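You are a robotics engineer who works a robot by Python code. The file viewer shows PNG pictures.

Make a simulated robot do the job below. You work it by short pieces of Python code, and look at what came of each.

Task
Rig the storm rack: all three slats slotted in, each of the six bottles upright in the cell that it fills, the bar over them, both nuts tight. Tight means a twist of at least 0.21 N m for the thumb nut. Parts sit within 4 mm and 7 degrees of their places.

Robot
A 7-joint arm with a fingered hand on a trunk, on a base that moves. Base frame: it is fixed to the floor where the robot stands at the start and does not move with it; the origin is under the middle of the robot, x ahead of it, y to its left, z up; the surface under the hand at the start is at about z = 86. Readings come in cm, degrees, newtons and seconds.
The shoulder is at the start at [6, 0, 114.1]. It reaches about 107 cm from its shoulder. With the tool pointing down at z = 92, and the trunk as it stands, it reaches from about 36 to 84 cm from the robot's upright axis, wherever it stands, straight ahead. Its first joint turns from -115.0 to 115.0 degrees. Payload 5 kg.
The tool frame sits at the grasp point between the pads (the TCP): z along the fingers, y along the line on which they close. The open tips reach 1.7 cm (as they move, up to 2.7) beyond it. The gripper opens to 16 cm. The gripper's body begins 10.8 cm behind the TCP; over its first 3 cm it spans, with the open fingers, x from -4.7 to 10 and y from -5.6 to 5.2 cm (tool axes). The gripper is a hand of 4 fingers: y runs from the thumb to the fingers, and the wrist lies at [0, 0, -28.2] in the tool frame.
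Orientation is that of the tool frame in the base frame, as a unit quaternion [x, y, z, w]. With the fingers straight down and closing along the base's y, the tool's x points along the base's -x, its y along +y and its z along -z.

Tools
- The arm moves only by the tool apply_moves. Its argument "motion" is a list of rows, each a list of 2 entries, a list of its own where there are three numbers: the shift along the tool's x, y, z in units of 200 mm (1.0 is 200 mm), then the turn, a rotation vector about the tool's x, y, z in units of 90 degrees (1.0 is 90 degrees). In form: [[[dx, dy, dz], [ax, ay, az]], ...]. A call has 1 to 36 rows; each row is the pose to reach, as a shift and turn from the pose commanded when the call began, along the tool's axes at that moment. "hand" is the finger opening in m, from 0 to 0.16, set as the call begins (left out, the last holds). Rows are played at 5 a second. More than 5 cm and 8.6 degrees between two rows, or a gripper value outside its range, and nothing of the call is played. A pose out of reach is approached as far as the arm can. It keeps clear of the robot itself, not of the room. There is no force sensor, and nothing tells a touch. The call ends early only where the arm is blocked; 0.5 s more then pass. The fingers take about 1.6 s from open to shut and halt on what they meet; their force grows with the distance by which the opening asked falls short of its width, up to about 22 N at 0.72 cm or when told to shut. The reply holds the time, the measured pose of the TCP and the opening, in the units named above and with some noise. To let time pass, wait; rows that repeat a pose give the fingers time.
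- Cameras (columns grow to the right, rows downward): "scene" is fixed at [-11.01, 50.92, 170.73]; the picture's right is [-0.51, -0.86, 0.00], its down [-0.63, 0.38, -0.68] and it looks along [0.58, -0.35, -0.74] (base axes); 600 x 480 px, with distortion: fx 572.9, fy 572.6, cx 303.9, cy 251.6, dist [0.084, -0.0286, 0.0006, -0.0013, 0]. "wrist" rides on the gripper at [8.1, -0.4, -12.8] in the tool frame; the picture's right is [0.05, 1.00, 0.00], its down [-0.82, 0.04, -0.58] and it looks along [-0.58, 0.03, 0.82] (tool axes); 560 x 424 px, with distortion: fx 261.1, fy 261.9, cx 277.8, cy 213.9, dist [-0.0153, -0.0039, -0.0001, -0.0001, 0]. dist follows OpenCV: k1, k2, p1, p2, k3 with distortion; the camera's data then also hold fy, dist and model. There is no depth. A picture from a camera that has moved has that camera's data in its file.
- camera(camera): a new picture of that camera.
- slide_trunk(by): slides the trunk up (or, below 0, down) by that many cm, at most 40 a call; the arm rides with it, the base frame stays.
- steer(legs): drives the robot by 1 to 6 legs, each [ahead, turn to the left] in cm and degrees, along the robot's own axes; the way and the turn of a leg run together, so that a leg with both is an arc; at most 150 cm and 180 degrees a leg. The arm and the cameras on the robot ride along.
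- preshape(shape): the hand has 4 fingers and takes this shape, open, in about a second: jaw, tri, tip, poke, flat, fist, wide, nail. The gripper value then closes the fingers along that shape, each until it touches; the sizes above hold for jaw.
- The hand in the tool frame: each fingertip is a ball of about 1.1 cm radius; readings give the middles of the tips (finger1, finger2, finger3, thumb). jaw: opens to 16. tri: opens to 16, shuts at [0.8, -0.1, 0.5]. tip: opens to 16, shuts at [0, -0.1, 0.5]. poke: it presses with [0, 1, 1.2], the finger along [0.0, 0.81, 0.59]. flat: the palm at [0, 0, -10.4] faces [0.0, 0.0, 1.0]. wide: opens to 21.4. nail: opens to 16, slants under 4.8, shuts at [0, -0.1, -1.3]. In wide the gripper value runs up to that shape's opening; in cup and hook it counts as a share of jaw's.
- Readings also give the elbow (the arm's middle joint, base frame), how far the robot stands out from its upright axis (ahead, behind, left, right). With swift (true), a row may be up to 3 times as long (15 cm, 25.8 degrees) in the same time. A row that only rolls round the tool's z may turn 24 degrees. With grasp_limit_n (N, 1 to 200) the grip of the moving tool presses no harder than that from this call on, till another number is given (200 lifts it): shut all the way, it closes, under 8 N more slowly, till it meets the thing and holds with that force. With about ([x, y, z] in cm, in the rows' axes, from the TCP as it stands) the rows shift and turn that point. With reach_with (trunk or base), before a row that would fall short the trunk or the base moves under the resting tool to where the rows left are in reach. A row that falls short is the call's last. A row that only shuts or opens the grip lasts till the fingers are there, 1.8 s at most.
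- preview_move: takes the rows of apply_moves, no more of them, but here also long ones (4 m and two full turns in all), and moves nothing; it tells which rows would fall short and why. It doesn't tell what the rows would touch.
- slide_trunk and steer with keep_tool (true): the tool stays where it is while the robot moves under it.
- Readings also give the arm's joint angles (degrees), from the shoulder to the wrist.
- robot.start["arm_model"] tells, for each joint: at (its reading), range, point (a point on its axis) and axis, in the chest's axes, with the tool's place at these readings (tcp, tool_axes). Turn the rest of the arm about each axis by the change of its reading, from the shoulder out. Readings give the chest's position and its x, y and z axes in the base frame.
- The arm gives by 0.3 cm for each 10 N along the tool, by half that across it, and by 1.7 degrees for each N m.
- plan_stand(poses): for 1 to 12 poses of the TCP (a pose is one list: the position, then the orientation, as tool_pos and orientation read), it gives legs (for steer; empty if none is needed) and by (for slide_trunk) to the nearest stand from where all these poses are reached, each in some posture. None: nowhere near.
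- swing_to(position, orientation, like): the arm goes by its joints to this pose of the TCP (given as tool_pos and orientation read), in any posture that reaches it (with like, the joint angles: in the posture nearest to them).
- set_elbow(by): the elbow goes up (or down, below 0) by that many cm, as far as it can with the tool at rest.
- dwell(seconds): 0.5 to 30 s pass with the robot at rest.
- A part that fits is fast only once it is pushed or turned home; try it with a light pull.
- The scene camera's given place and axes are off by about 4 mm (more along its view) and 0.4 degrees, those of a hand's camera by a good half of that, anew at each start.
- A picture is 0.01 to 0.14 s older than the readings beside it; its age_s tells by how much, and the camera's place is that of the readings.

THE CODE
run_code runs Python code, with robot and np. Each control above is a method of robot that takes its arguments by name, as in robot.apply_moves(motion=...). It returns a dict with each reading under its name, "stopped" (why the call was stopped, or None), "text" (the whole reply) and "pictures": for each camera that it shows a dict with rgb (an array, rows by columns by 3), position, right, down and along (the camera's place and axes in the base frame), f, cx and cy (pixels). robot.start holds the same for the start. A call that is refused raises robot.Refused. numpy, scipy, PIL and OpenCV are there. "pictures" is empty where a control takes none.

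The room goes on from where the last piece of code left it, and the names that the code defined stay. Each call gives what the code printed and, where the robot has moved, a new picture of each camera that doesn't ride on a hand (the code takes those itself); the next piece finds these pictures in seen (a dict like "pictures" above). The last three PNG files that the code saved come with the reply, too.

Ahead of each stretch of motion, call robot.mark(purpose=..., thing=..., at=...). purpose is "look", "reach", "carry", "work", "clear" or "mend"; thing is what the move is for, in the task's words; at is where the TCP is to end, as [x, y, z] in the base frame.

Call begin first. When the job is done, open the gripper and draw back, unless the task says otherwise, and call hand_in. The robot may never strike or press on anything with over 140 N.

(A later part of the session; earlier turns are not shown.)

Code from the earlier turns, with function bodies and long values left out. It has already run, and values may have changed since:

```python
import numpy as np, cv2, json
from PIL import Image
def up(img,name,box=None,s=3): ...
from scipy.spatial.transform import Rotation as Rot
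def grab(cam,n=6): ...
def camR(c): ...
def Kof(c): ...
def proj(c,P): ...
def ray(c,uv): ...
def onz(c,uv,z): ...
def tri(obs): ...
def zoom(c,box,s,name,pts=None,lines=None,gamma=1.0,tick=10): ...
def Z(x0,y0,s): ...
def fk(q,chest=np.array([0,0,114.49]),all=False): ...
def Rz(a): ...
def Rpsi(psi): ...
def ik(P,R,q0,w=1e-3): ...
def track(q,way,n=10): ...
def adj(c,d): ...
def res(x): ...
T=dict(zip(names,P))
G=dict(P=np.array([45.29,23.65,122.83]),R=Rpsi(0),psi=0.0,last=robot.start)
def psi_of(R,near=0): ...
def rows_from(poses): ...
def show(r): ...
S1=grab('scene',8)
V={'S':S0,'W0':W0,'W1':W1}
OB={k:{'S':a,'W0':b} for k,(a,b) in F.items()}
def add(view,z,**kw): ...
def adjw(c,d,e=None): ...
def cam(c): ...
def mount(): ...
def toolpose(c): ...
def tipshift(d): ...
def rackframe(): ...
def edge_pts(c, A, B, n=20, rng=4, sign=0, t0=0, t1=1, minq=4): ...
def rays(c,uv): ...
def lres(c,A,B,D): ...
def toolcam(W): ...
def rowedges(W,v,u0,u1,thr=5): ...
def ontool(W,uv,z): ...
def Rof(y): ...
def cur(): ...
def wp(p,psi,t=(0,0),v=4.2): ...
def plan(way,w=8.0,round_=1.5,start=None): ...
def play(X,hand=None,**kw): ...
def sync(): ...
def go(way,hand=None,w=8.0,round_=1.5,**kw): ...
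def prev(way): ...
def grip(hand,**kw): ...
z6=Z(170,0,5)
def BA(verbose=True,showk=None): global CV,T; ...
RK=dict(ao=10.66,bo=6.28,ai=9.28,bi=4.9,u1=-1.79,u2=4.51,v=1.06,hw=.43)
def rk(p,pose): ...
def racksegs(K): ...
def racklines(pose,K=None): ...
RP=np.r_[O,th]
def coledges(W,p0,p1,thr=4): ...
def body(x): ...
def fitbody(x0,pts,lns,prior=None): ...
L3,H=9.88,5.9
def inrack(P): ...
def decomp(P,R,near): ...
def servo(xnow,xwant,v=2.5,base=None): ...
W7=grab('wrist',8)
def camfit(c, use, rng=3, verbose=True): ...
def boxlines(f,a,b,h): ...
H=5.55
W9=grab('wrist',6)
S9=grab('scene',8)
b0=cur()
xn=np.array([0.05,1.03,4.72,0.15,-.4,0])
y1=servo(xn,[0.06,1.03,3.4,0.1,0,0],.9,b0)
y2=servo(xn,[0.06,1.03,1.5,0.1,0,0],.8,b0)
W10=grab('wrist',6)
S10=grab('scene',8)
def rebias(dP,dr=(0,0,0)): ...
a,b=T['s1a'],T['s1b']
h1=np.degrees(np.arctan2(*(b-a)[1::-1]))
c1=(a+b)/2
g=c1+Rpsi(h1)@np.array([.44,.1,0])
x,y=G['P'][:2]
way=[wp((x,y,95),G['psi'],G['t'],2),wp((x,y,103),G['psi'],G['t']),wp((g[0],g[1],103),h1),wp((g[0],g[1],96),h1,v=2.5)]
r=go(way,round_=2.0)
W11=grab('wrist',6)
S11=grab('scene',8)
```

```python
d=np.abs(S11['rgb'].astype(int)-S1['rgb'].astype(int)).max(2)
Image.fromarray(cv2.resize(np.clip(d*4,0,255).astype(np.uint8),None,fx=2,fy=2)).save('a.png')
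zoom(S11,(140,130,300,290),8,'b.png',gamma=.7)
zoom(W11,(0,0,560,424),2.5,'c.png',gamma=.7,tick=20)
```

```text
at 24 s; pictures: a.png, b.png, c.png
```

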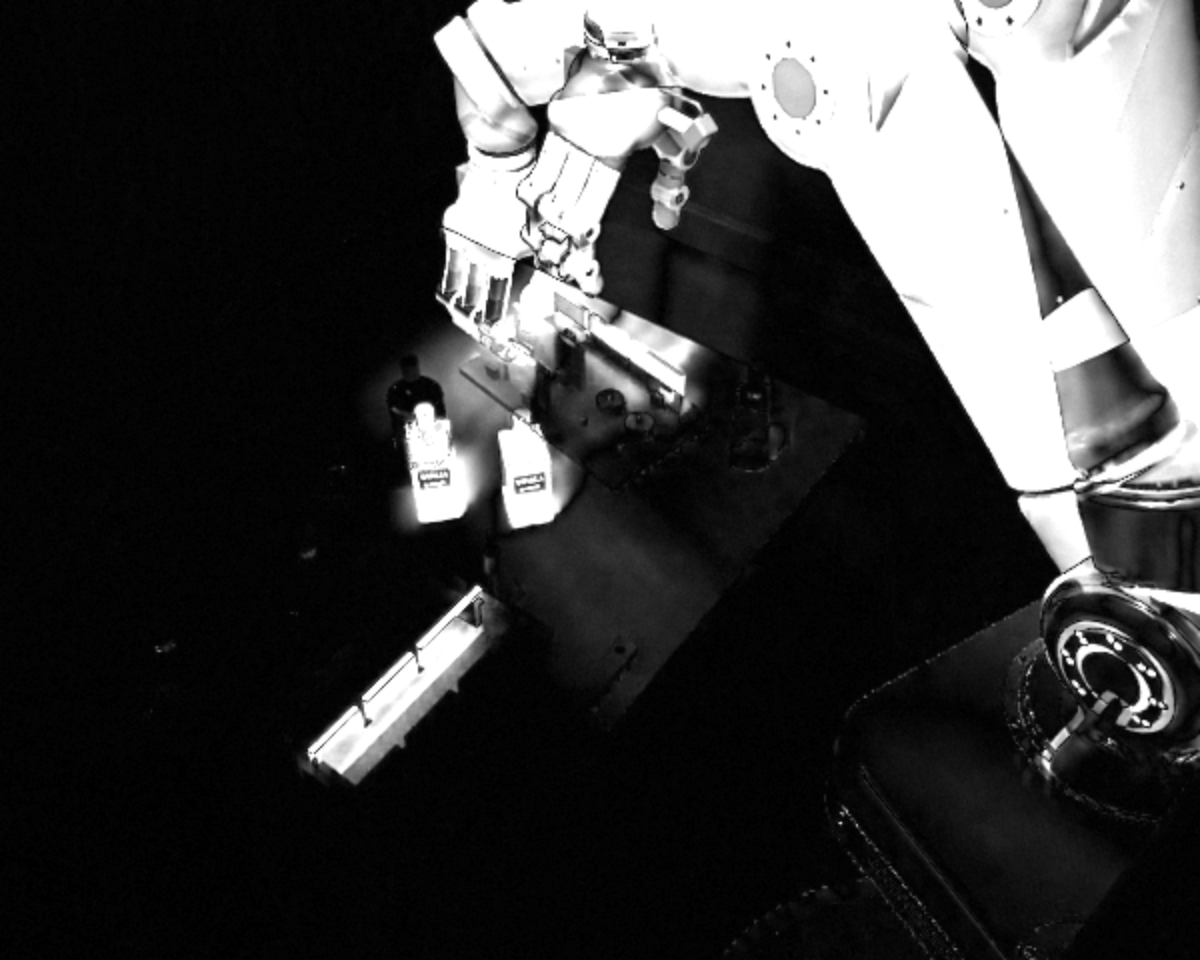

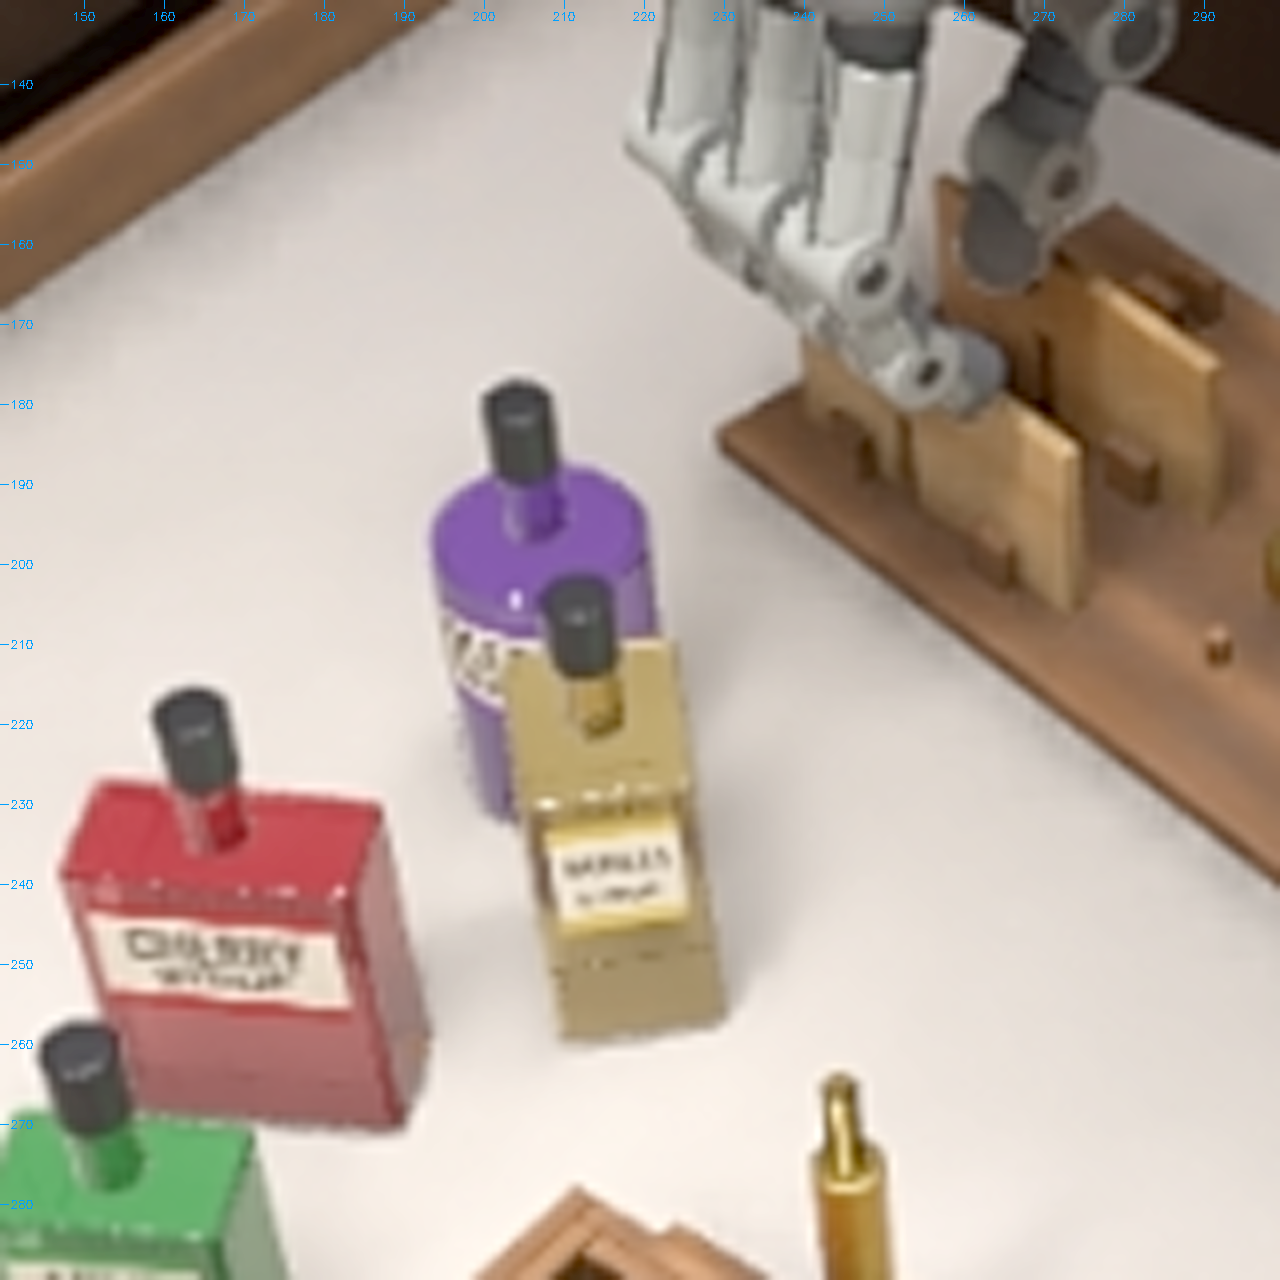

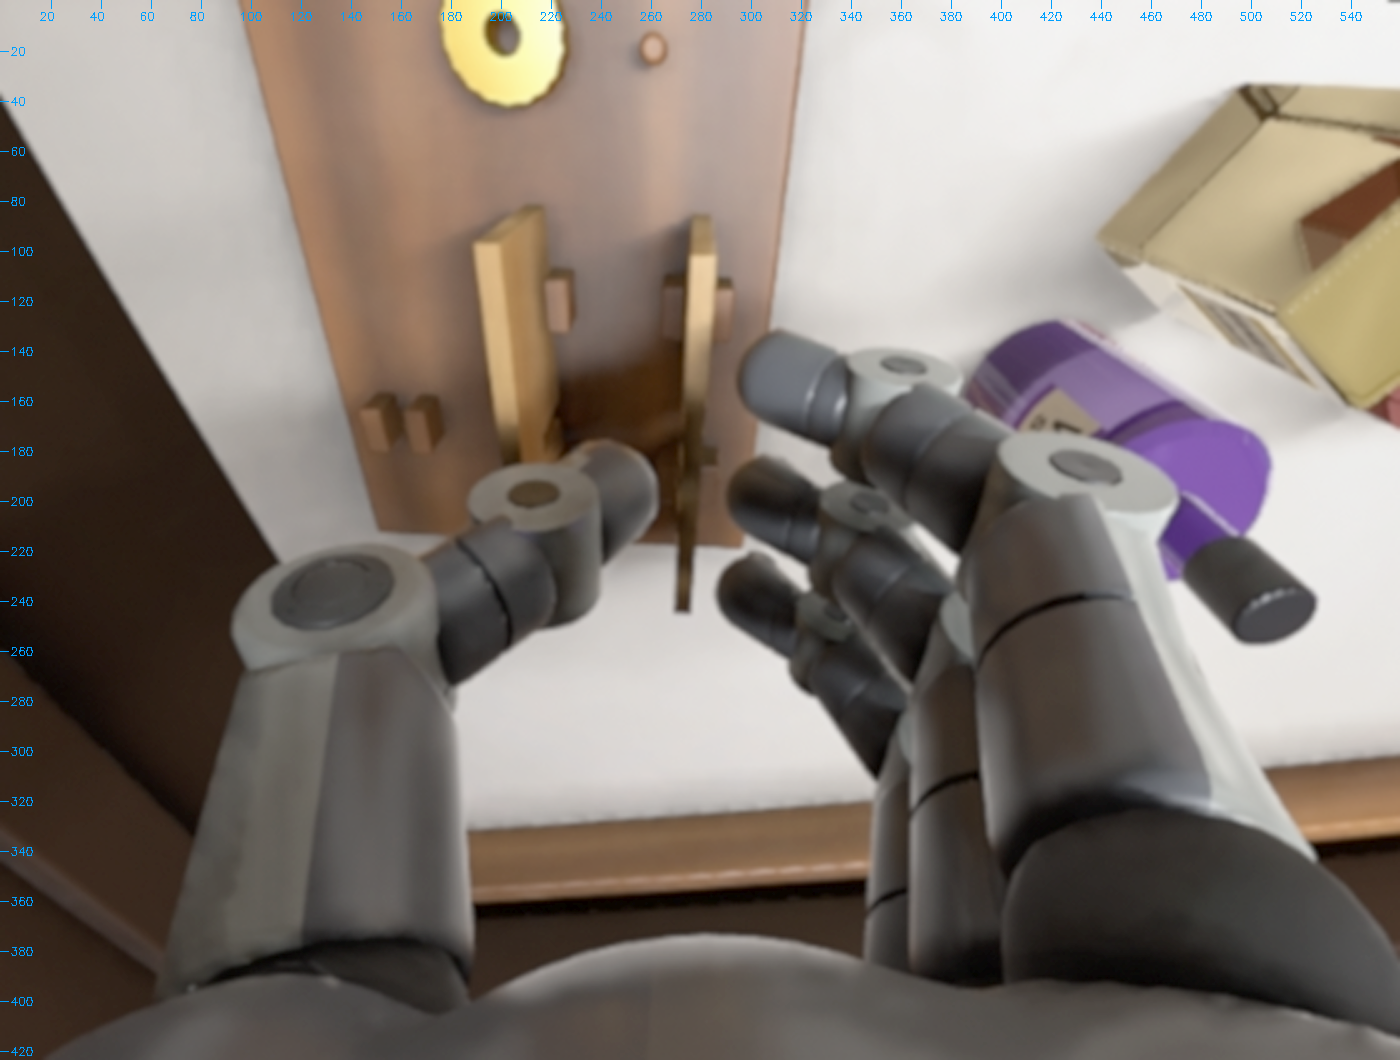

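```python
V['W11']=W11; V['W7']=W7
add('W11',Z(150,0,4),s1a=(523,406),s1b=(492,980),s2a=(180,387),nut2=(204,55),peg2=(445,77),trayC=(588,877))
add('W11',Z(0,0,2.5),trayD=(378,531),capP=(1278,617))
add('W7',Z(150,0,5),slotF1=(178,664),innNR=(990,50))
add('W6',z6,innNR=(764,97))
for k,p in [('slotF2',rk((4.51,-5.25),RP)),('slotN1',rk((-1.79,5.25),RP))]: pass
BA(showk=['s1a','s1b','s2a','s2b','slotF1','nut1','nut2'])
Pt,Rt=toolpose(W11); ct=toolcam(W11)
for k in ['s1a','s1b']: print(k,T[k],Rt.T@(onz(cam(W11),OB[k]['W11'],T[k][2])-Pt))
print(G['last']['fingertips'],G['last']['tool_pos'],Pt)
```

```text
scene [-1.12  0.24  0.33 -0.    0.2  -0.38] hand [ 0.11 -0.21 -0.04  0.07  0.01 -0.08] sd [0.07 0.12 0.15 0.1  0.1  0.11] tipshift [0.22 0.11 0.1 ] cost 63.8
{'W0': [0.06, 0.0, 0.03, -0.0, -0.06, -0.03], 'W1': [-0.01, 0.09, 0.0, 0.03, 0.0, 0.05], 'W2': [0.01, 0.07, -0.06, 0.02, -0.0, -0.02], 'W6': [0.08, -0.07, 0.09, -0.03, -0.03, 0.0], 'W11': [-0.07, -0.11, -0.06, -0.04, 0.04, 0.01], 'W7': [-0.04, -0.0, -0.0, -0.0, 0.01, 0.01]}
slotF1 [49.   38.47 91.07] sd [0.07 0.07 0.21] {'S': [-0.2, 0.2], 'W0': [-0.0, 0.3], 'W6': [0.0, -0.4], 'W7': [0.2, 0.1]}
nut1 [60.48  3.18 88.69] sd [0.06 0.07 0.21] {'S': [0.3, -0.0], 'W0': [0.4, -0.0], 'W1': [0.2, -0.1], 'W2': [-0.1, 0.1]}
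nut2 [65.03  3.95 88.68] sd [0.07 0.07 0.21] {'S': [0.3, -0.0], 'W0': [0.4, 0.2], 'W1': [0.2, 0.6], 'W2': [-0.1, 0.1], 'W11': [0.1, -0.3]}
s1a [67.89  9.81 92.65] sd [0.07 0.07 0.21] {'S': [0.1, 0.1], 'W0': [0.4, -1.2], 'W1': [-0.2, 0.1], 'W11': [0.0, 0.1]}
s1b [78.71 12.15 92.64] sd [0.11 0.09 0.21] {'S': [-0.2, -0.2], 'W0': [-0.1, -0.1], 'W1': [0.1, -0.3], 'W11': [-0.1, -0.0]}
s2a [68.94  4.96 92.65] sd [0.08 0.08 0.21] {'S': [0.1, 0.2], 'W0': [0.0, -0.5], 'W1': [0.3, 0.3], 'W11': [-0.2, 0.1]}
s2b [79.76  7.25 92.64] sd [0.12 0.1  0.21] {'S': [-0.1, -0.2], 'W0': [-0.0, 0.3], 'W1': [0.0, -0.5]}
s1a [67.89  9.81 92.65] [4.91 0.05 3.39]
s1b [78.71 12.15 92.64] [-6.22  0.07  3.4 ]
[[2.96, 1.9, 0.68], [0.0, 1.91, 0.74], [-2.92, 1.81, 0.67], [0.03, -2.07, 0.41]] [72.79, 10.72, 96.0] [72.79 10.92 96.04]
at 24 s; pictures: none, as the robot has not moved
```

```python
O,th=rackframe(); RP=np.r_[O,th]; print(RP)
g=G['P']+G['R']@np.array([-.2,0,3.64])
r=go([wp(g,h1,v=1.3)])
r=grip(0); print(r['fingertips'])
W12=grab('wrist',4)
tg=rk((-1.79,0,0),RP); ps=th-270
tp=tg+Rpsi(ps)@np.array([.44,0,0])
robot.mark(purpose='carry',thing='first short slat',at=[round(tp[0],1),round(tp[1],1),93.0])
tl=(-3.3,0)
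way=[wp((g[0],g[1],94.5),h1,v=1.3),wp((g[0],g[1],106.5),h1),wp((tp[0],tp[1],106.5),ps,tl),wp((tp[0],tp[1],100.5),ps,tl,2.5)]
prev(way+[wp((tp[0],tp[1],92.4),ps,tl)])
S=grab('scene',2); print('moved px',(np.abs(S['rgb'].astype(int)-S11['rgb']).max(2)[200:,:200]>40).sum())
zoom(W12,(150,0,420,330),4,'c.png',gamma=.7)
```

```text
[ 43.49  38.14  91.06 112.65]
t 25.0 rows 5 stopped None pos [72.87 10.88 92.58] err [-0.14 -0.09  0.22] rot err(tool) [ 0.06  0.15 -0.07] w 1.49 q [-9.0, 48.9, 0.6, 71.1, -20.1, 70.6, -112.1]
t 26.2 rows 1 stopped None pos [72.86 10.91 92.6 ] err [-0.15 -0.06  0.24] rot err(tool) [-0.01  0.1  -0.08] w 0.32 q [-8.9, 48.9, 0.6, 71.2, -20.0, 70.5, -112.1]
[[3.0, 1.06, 0.6], [-0.04, 0.95, 0.5], [-3.05, 1.01, 0.55], [0.0, -1.28, 0.24]]
every row is in reach
fingertips at the last pose, as now bent (base frame): [[47.8, 36.6, 91.9], [45.0, 35.6, 91.9], [42.2, 34.4, 91.9], [44.1, 37.7, 92.1]]
moved px 0
at 26 s; pictures: scene, c.png
```

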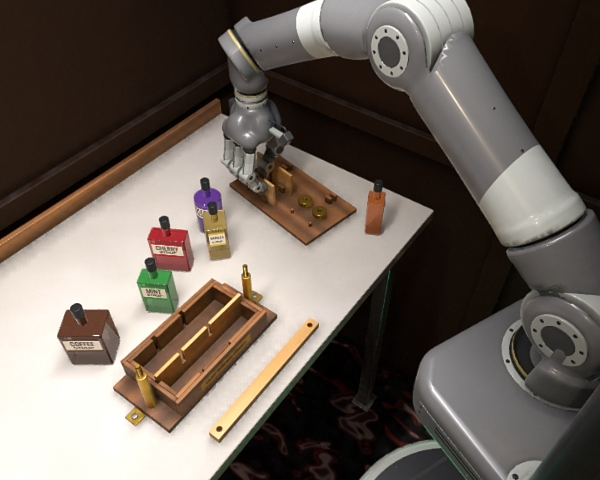

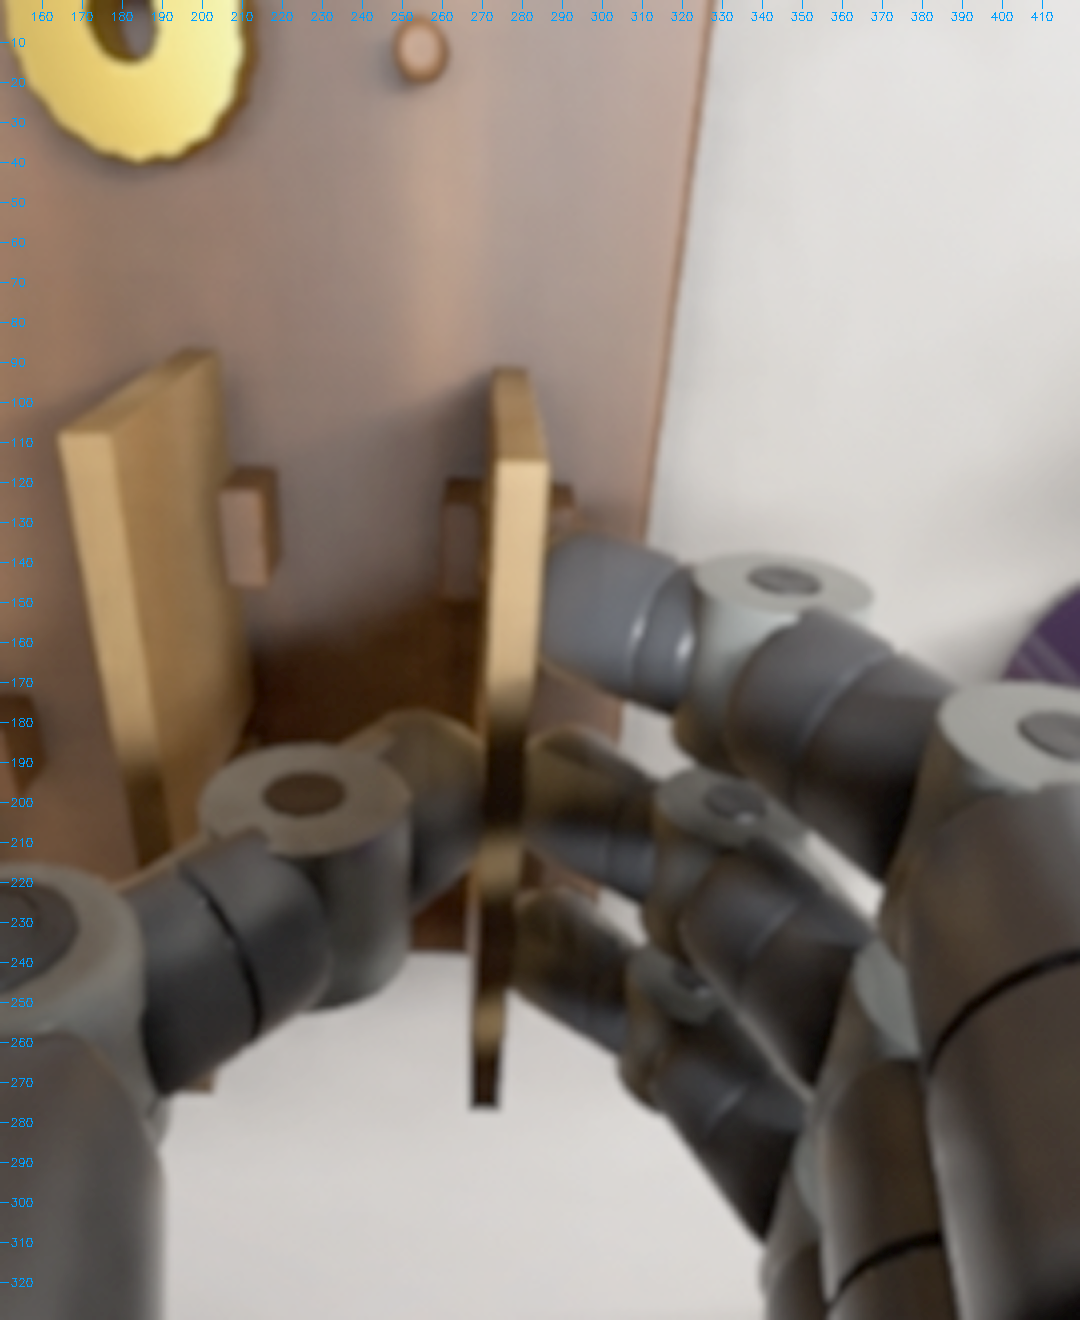

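```python
ct=toolcam(W12)
for z in (-.4,-.2,0,.2): print(z,onz(ct,(280.3,114.6),z),onz(ct,(270.8,276.3),z))
r=go(way,round_=2.0)
W13=grab('wrist',8); S13=grab('scene',8)
zoom(cam(W13),(100,0,460,330),4,'a.png',lines=racklines(RP),gamma=.7)
zoom(S13,(120,250,280,410),8,'b.png',gamma=.7)
```

```text
-0.4 [ 5.11 -0.01 -0.4 ] [-5.76 -0.03 -0.4 ]
-0.2 [ 5.06 -0.   -0.2 ] [-5.99 -0.03 -0.2 ]
0 [5.01 0.   0.  ] [-6.22 -0.02  0.  ]
0.2 [4.96 0.01 0.2 ] [-6.44 -0.02  0.2 ]
t 32.9 rows 31 stopped None pos [ 44.62  36.79 100.64] err [0.04 0.14 0.14] rot err(tool) [-0.04 -0.04 -0.24] w 0.32 q [-67.8, 26.8, -28.6, 101.0, -7.0, 66.5, 84.4]
at 33 s; pictures: scene, a.png, b.png
```

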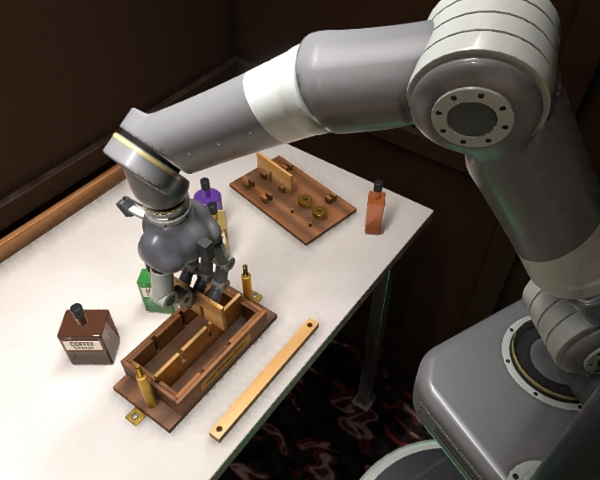

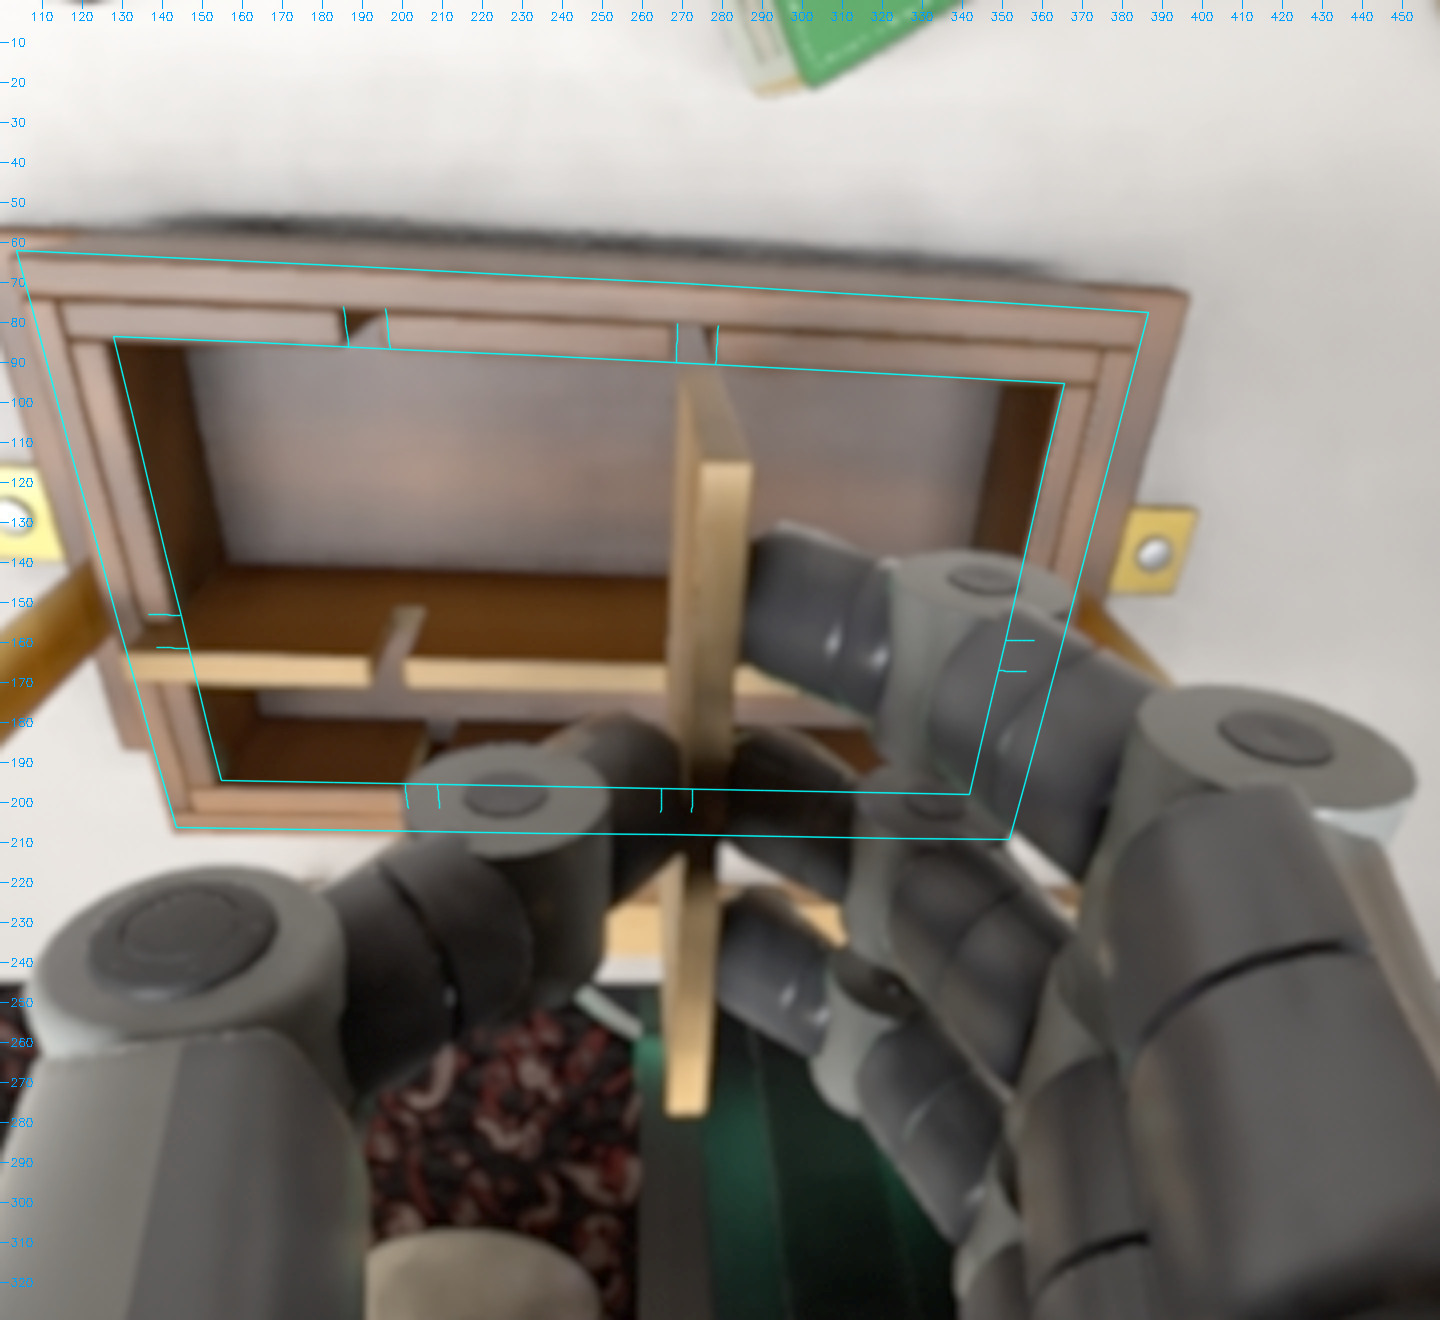

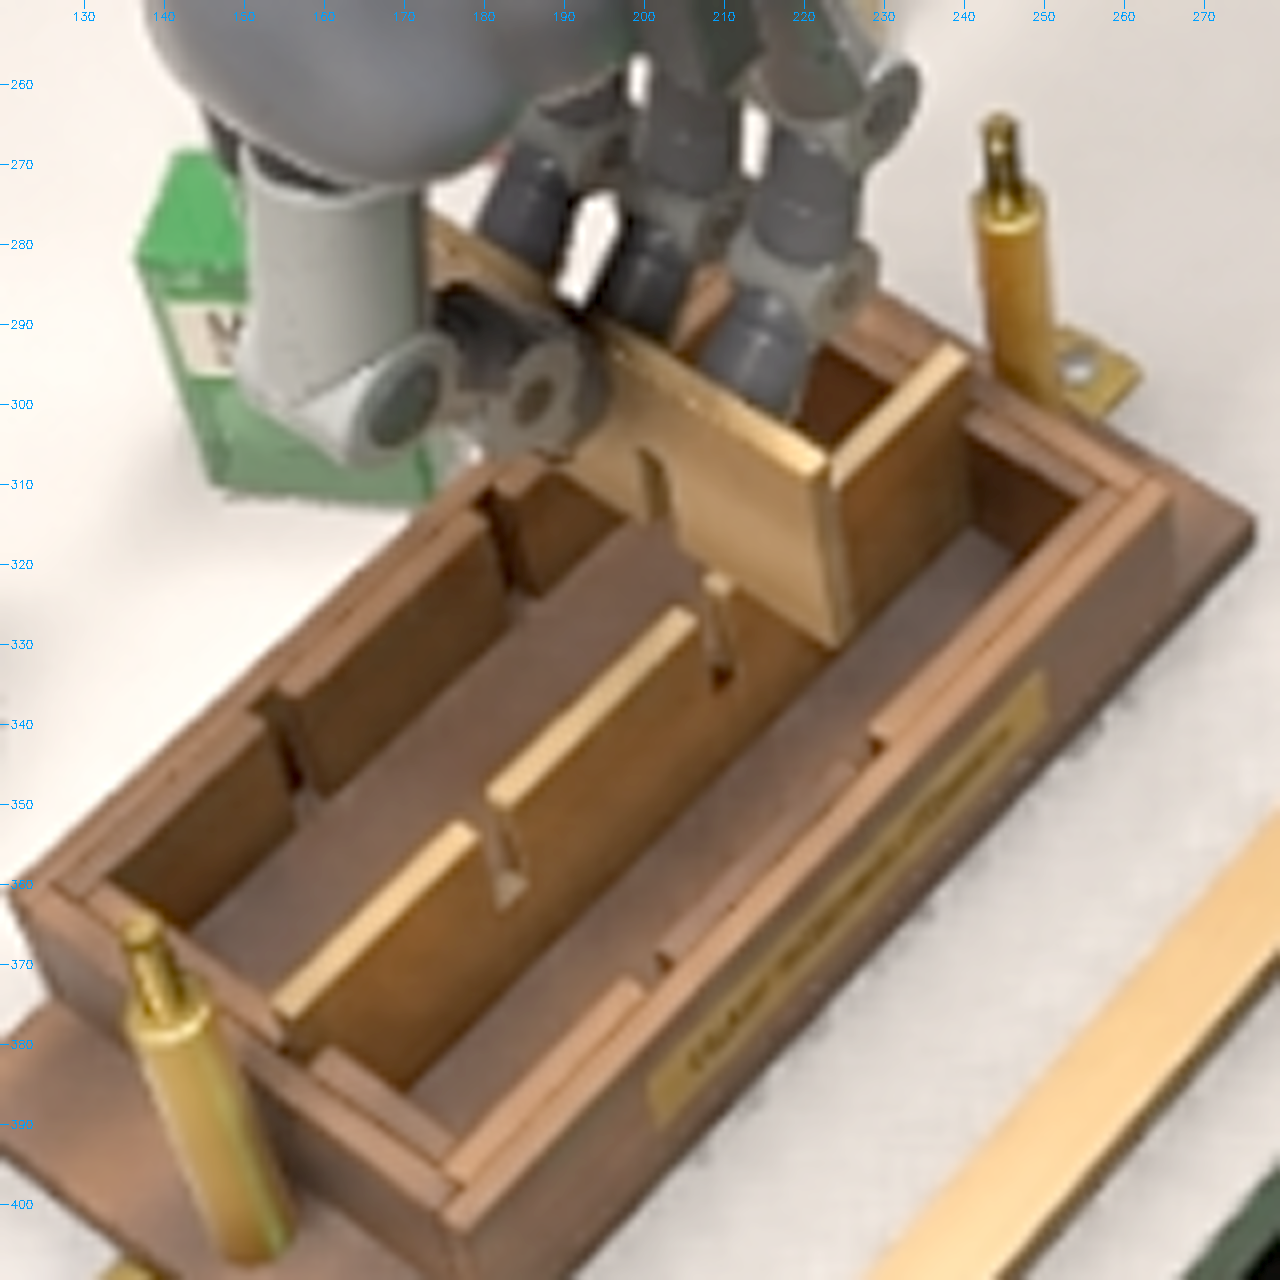

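```python
use={'oN':(.87,.98,3),'iF':(.03,.33,6),'iF_':(.78,.97,5),'iR':(.03,.3,4),'iL':(.03,.45,5),'iL_':(.75,.95,3),'iN':(.86,.97,3),'oR':(.03,.3,4),'oL':(.05,.4,4),'oF':(.03,.97,10),
     'sF1a':(.3,.7,3),'sF1b':(.3,.7,3),'sF2a':(.3,.7,3),'sF2b':(.3,.7,3)}
c13=camfit(cam(W13),use)
for v in [86,97,105,120,128,225,245,265,272]: print(v,[(float(u),g) for u,g in rowedges(W13,v,258,295,3)])
print(coledges(W13,(282,108),(270.6,284)))
print(coledges(W13,(272.8,84),(274,100),2))
zoom(c13,(240,65,310,135),14,'a.png',gamma=.7,tick=5)
zoom(c13,(100,50,420,220),5,'b.png',lines=racklines(RP),gamma=.7)
```

```text
camfit [ 0.09 -0.05 -0.   -0.07 -0.07 -0.14 -0.   -0.02  0.09  0.13  0.06]
   oN [-0.7 -0.8 -0.7]
   iF [-0.6  0.   0.5  0.5  0.6  0.7]
   iF_ [ 0.5  0.4 -0.  -0.4 -0.6]
   iR [ 0.1 -0.  -0.  -0.1]
   iL [ 0.1  0.2  0.1 -0.   0. ]
   iL_ [ 0.2 -0.  -0. ]
   iN [0.5 0.4 0.4]
   oR [ 0.4  0.1 -0.1  0.1]
   oL [ 0.7 -0.4  1.1 -0.1]
   oF [-0.1 -0.  -0.2 -0.1  0.1  0.  -0.1 -0.2 -0.3 -0.3]
   sF1a [ 0.5  0.2 -0. ]
   sF1b [-0.1 -0.1 -0.2]
   sF2a [ 0.3  0.2 -0.3]
   sF2b [0.3 0.4 0.3]
86 [(266.34, -11), (268.93, 10), (275.75, -16), (278.32, 19)]
97 [(268.87, 6), (281.14, -5)]
105 [(268.97, 9), (272.5, -8), (284.4, -3)]
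120 [(268.38, 9), (271.43, -4), (274.86, 19), (287.03, -27)]
128 [(268.06, 10), (271.03, -4), (273.9, 8), (286.2, -13)]
225 [(258.82, 4), (264.49, 8), (269.73, -23), (281.05, -8), (291.86, 4)]
245 [(265.15, 5), (268.84, -10), (277.77, -17)]
265 [(258.83, 10), (266.76, 29), (276.6, -47)]
272 [(258.72, 5), (266.54, 43), (276.07, -56), (290.71, -3)]
[([281.52, 115.41], 27), ([281.14, 121.3], -6), ([280.84, 125.93], -4), ([277.06, 184.31], -4), ([276.77, 188.68], -4), ([274.58, 222.48], 7), ([272.75, 250.73], 5), ([271.95, 263.15], 6), ([270.99, 278.0], -49)]
[([273.35, 91.38], 2)]
at 33 s; pictures: a.png, b.png
```

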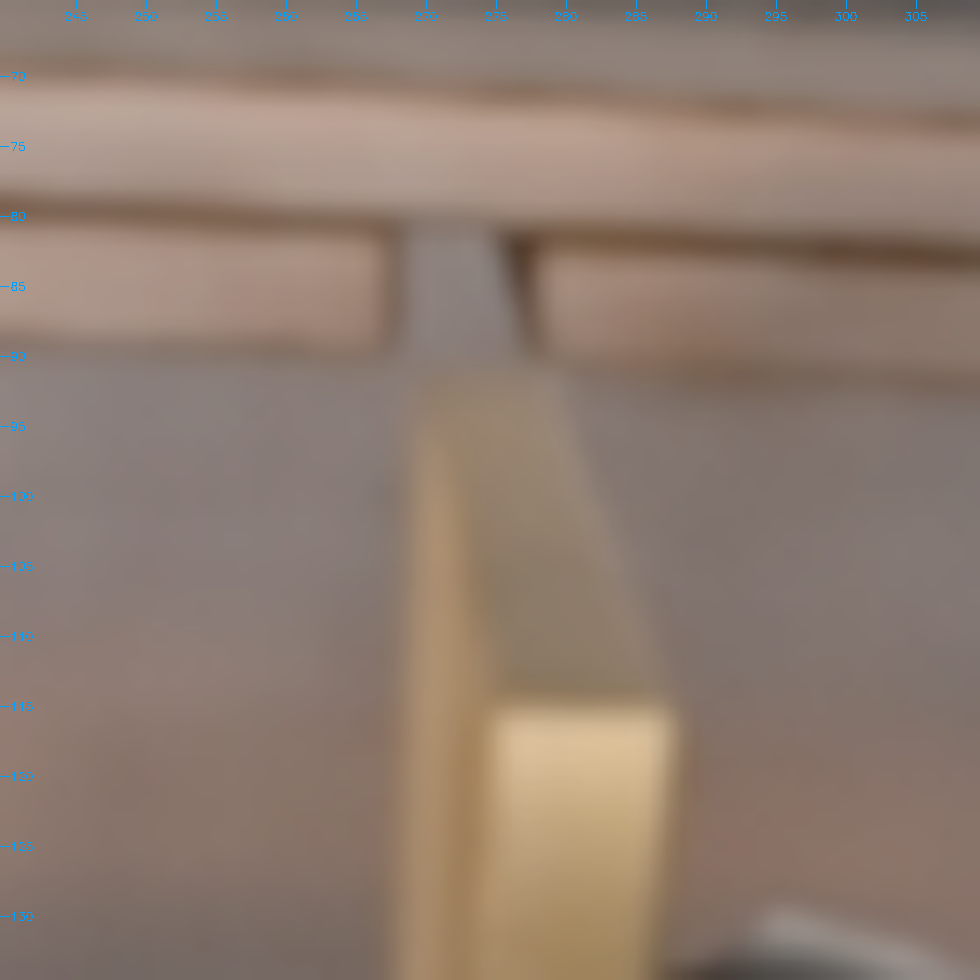

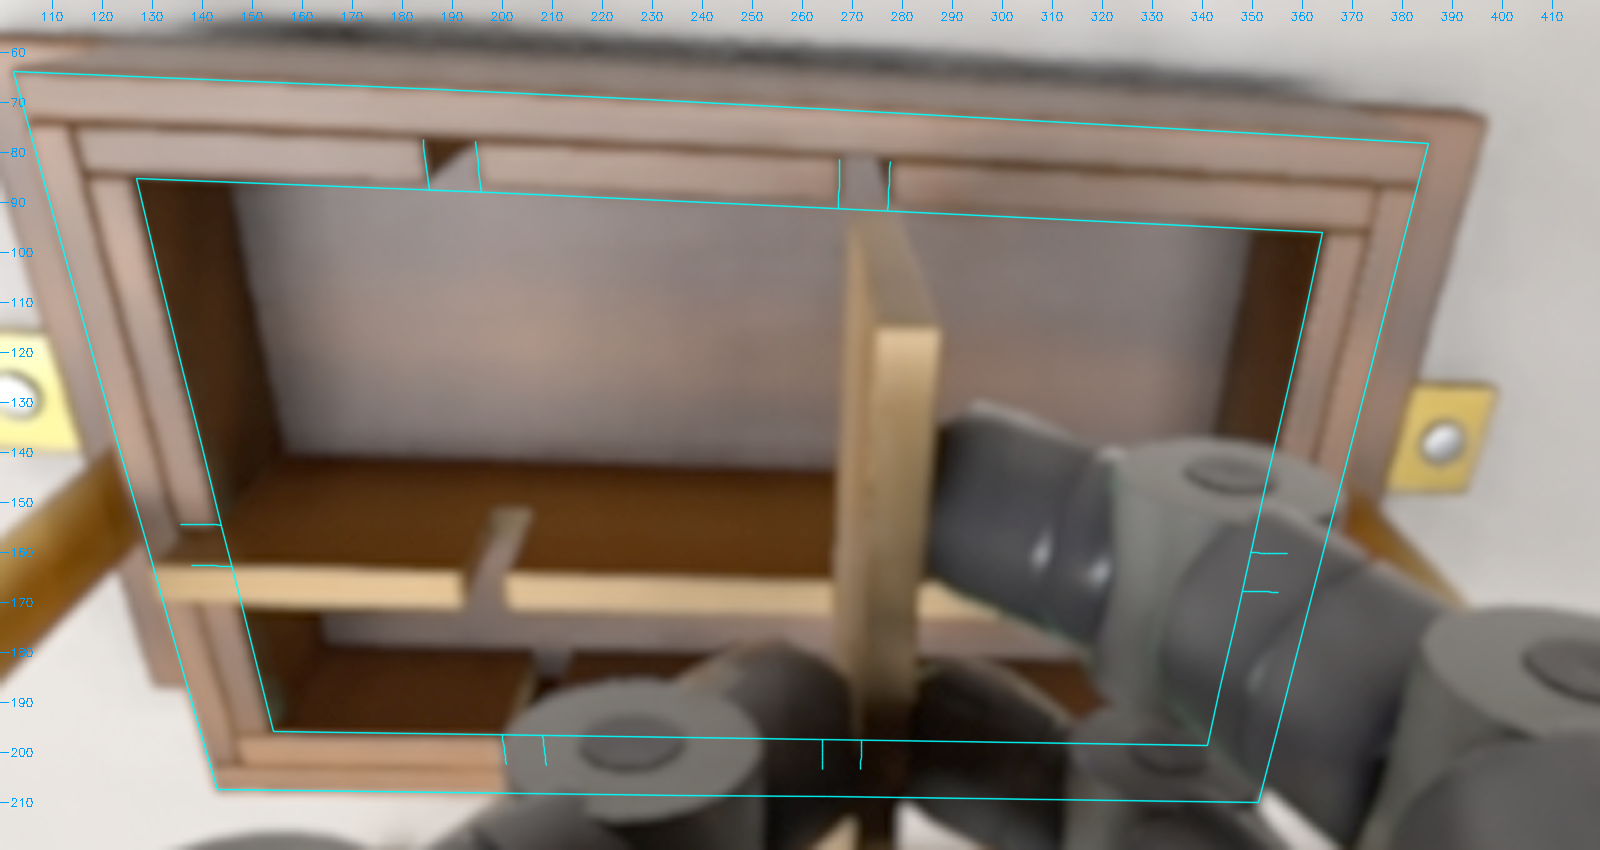

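```python
RK.update(ai=9.36,bi=4.98,hw=.41)
c13=camfit(cam(W13),use,verbose=False); L1=5.53; cS=cam(S13); z8=Z(120,250,8)
pts=[(c13,(-L1,0,0),(281.3,115.4),.4),(c13,(L1,0,0),(271.1,278.0),.4),(c13,(-L1,0,-H),(274.3,91.4),.6),
     (cS,(L1,0,0),z8(822,468),.5),(cS,(L1,-.3,-H),z8(836,649),.5)]
lns=[(c13,(-L1,-.3,0),(L1,-.3,0),[(274.86,120),(266.5,272),(266.8,265)],.4),
     (c13,(-L1,.3,0),(L1,.3,0),[(287.03,120),(286.3,128),(276.07,272),(276.6,265)],.4),
     (c13,(-L1,-.3,-H),(L1,-.3,-H),[(268.87,97),(268.9,105),(268.38,120),(268.06,128),(264.49,225)],.5)]
xs=fitbody([-1.8,0,9.5,90,0,0],pts,lns)
f,Rl,tl_=body(xs); print('bottom ends',inrack(f([(-L1,0,-H),(L1,0,-H)])))
print('slotF1',inrack(onz(c13,(272.5,86),RP[2])),'slotF2',inrack(onz(c13,(189.6,82),RP[2])),'long notch2',inrack(onz(c13,(196.4,167.2),RP[2]+1.5)),'seam',inrack(onz(c13,(272.5,80.5),RP[2])))
print('slat in tool',toolpose(W13)[1].T@(tl_-toolpose(W13)[0]))
```

```text
fit [-1.75 -0.12  9.85 89.82 -0.23 -0.69] sd [0.01 0.03 0.08 0.13 0.49 0.21] res [-0.3  0.2 -0.3 -1.  -0.5  1.4 -0.9 -1.2 -0.2 -1.1 -0.9  1.2  1.3  0.5  0.8 -1.1 -1.1  0.5 -0.1 -0.1 -0.1  0. ]
bottom ends [[-1.7  -5.63  4.28]
 [-1.67  5.43  4.32]]
slotF1 [-1.8  -5.29  0.  ] slotF2 [ 4.53 -5.3   0.  ] long notch2 [4.49 1.05 1.5 ] seam [-1.78 -5.68  0.  ]
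slat in tool [-0.41  0.09 -0.26]
at 33 s; pictures: none, as the robot has not moved
```

```python
xs[4]=0; b0=cur()
y1=servo(xs,[-1.8,0,8.3,90,0,0],1.2,b0); y2=servo(xs,[-1.8,0,6.05,90,0,0],1.0,b0)
r=go([y1,y2],round_=1.0)
W14=grab('wrist',8); S14=grab('scene',8)
use={'iF':(.03,.33,6),'iF_':(.78,.97,5),'iR':(.03,.2,4),'iL':(.03,.45,5),'oR':(.03,.2,4),'oL':(.05,.4,4),'oF':(.03,.97,10),
     'sF1a':(.3,.7,3),'sF1b':(.3,.7,3),'sF2a':(.3,.7,3),'sF2b':(.3,.7,3)}
c14=camfit(cam(W14),use)
for v in [88,97,105,120,128,225,265,272]: print(v,[(float(u),g) for u,g in rowedges(W14,v,258,295,3)])
print(coledges(W14,(282,108),(270.6,284)))
print(coledges(W14,(272.8,78),(274,100),2))
zoom(c14,(240,65,310,135),14,'a.png',gamma=.7,tick=5)
zoom(c14,(70,50,460,290),4,'b.png',lines=racklines(RP),gamma=.7)
zoom(S14,(150,270,270,380),10,'c.png',gamma=.7)
```

```text
t 34.2 rows 5 stopped None pos [44.42 36.6  96.78] err [-0.07  0.04  0.08] rot err(tool) [-0.04 -0.29 -0.04] w 0.32 q [-67.3, 29.9, -27.7, 102.8, -4.4, 61.4, 85.6]
camfit [ 0.14 -0.03 -0.01 -0.01 -0.02 -0.03 -0.03 -0.02 -0.    0.01  0.02]
   iF [-0.   0.1  0.8  0.9 -1.  -0.9]
   iF_ [ 0.8  0.3  0.1 -0.5 -0.5]
   iR [0.1 0.1 0.1 0.1]
   iL [ 0.3  0.2  0.2 -0.  -0.3]
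   oR [ 0.2 -0.  -0.1 -0.3]
   oL [-0.2 -0.1 -0.4  0.2]
   oF [ 0.2  0.1 -0.1  0.  -0.  -0.2 -0.2 -0.3  1.9]
   sF1a [-0.8  0.6  0.4]
   sF1b [-0.1 -0.3  1.9]
   sF2a [ 0.5 -0.1 -0.8]
   sF2b [ 0.1 -0.  -0.3]
88 [(265.72, -8), (268.39, 5), (275.84, -14), (279.74, 5)]
97 [(265.69, -4), (269.11, 7), (281.13, -18)]
105 [(268.9, 13), (272.63, -8), (284.19, -9)]
120 [(268.27, 13), (274.84, 19), (287.06, -27)]
128 [(267.98, 16), (270.9, -3), (273.93, 7), (286.29, -15)]
225 [(258.85, 3), (262.06, -4), (264.63, 13), (269.66, -14), (280.06, -11), (289.09, 3)]
265 [(266.84, 27), (276.35, -38)]
272 [(266.38, 45), (276.1, -54), (286.23, 3), (289.12, -3)]
[([281.52, 115.45], 24), ([281.13, 121.4], -6), ([280.81, 126.43], -4), ([276.81, 188.2], -5), ([274.59, 222.43], 5), ([272.77, 250.47], 5), ([271.98, 262.72], 5), ([270.99, 278.04], -49)]
[([272.9, 79.76], -3), ([273.2, 85.28], -19), ([273.49, 90.65], -5), ([273.69, 94.23], 6)]
at 34 s; pictures: scene, a.png, b.png, c.png
```

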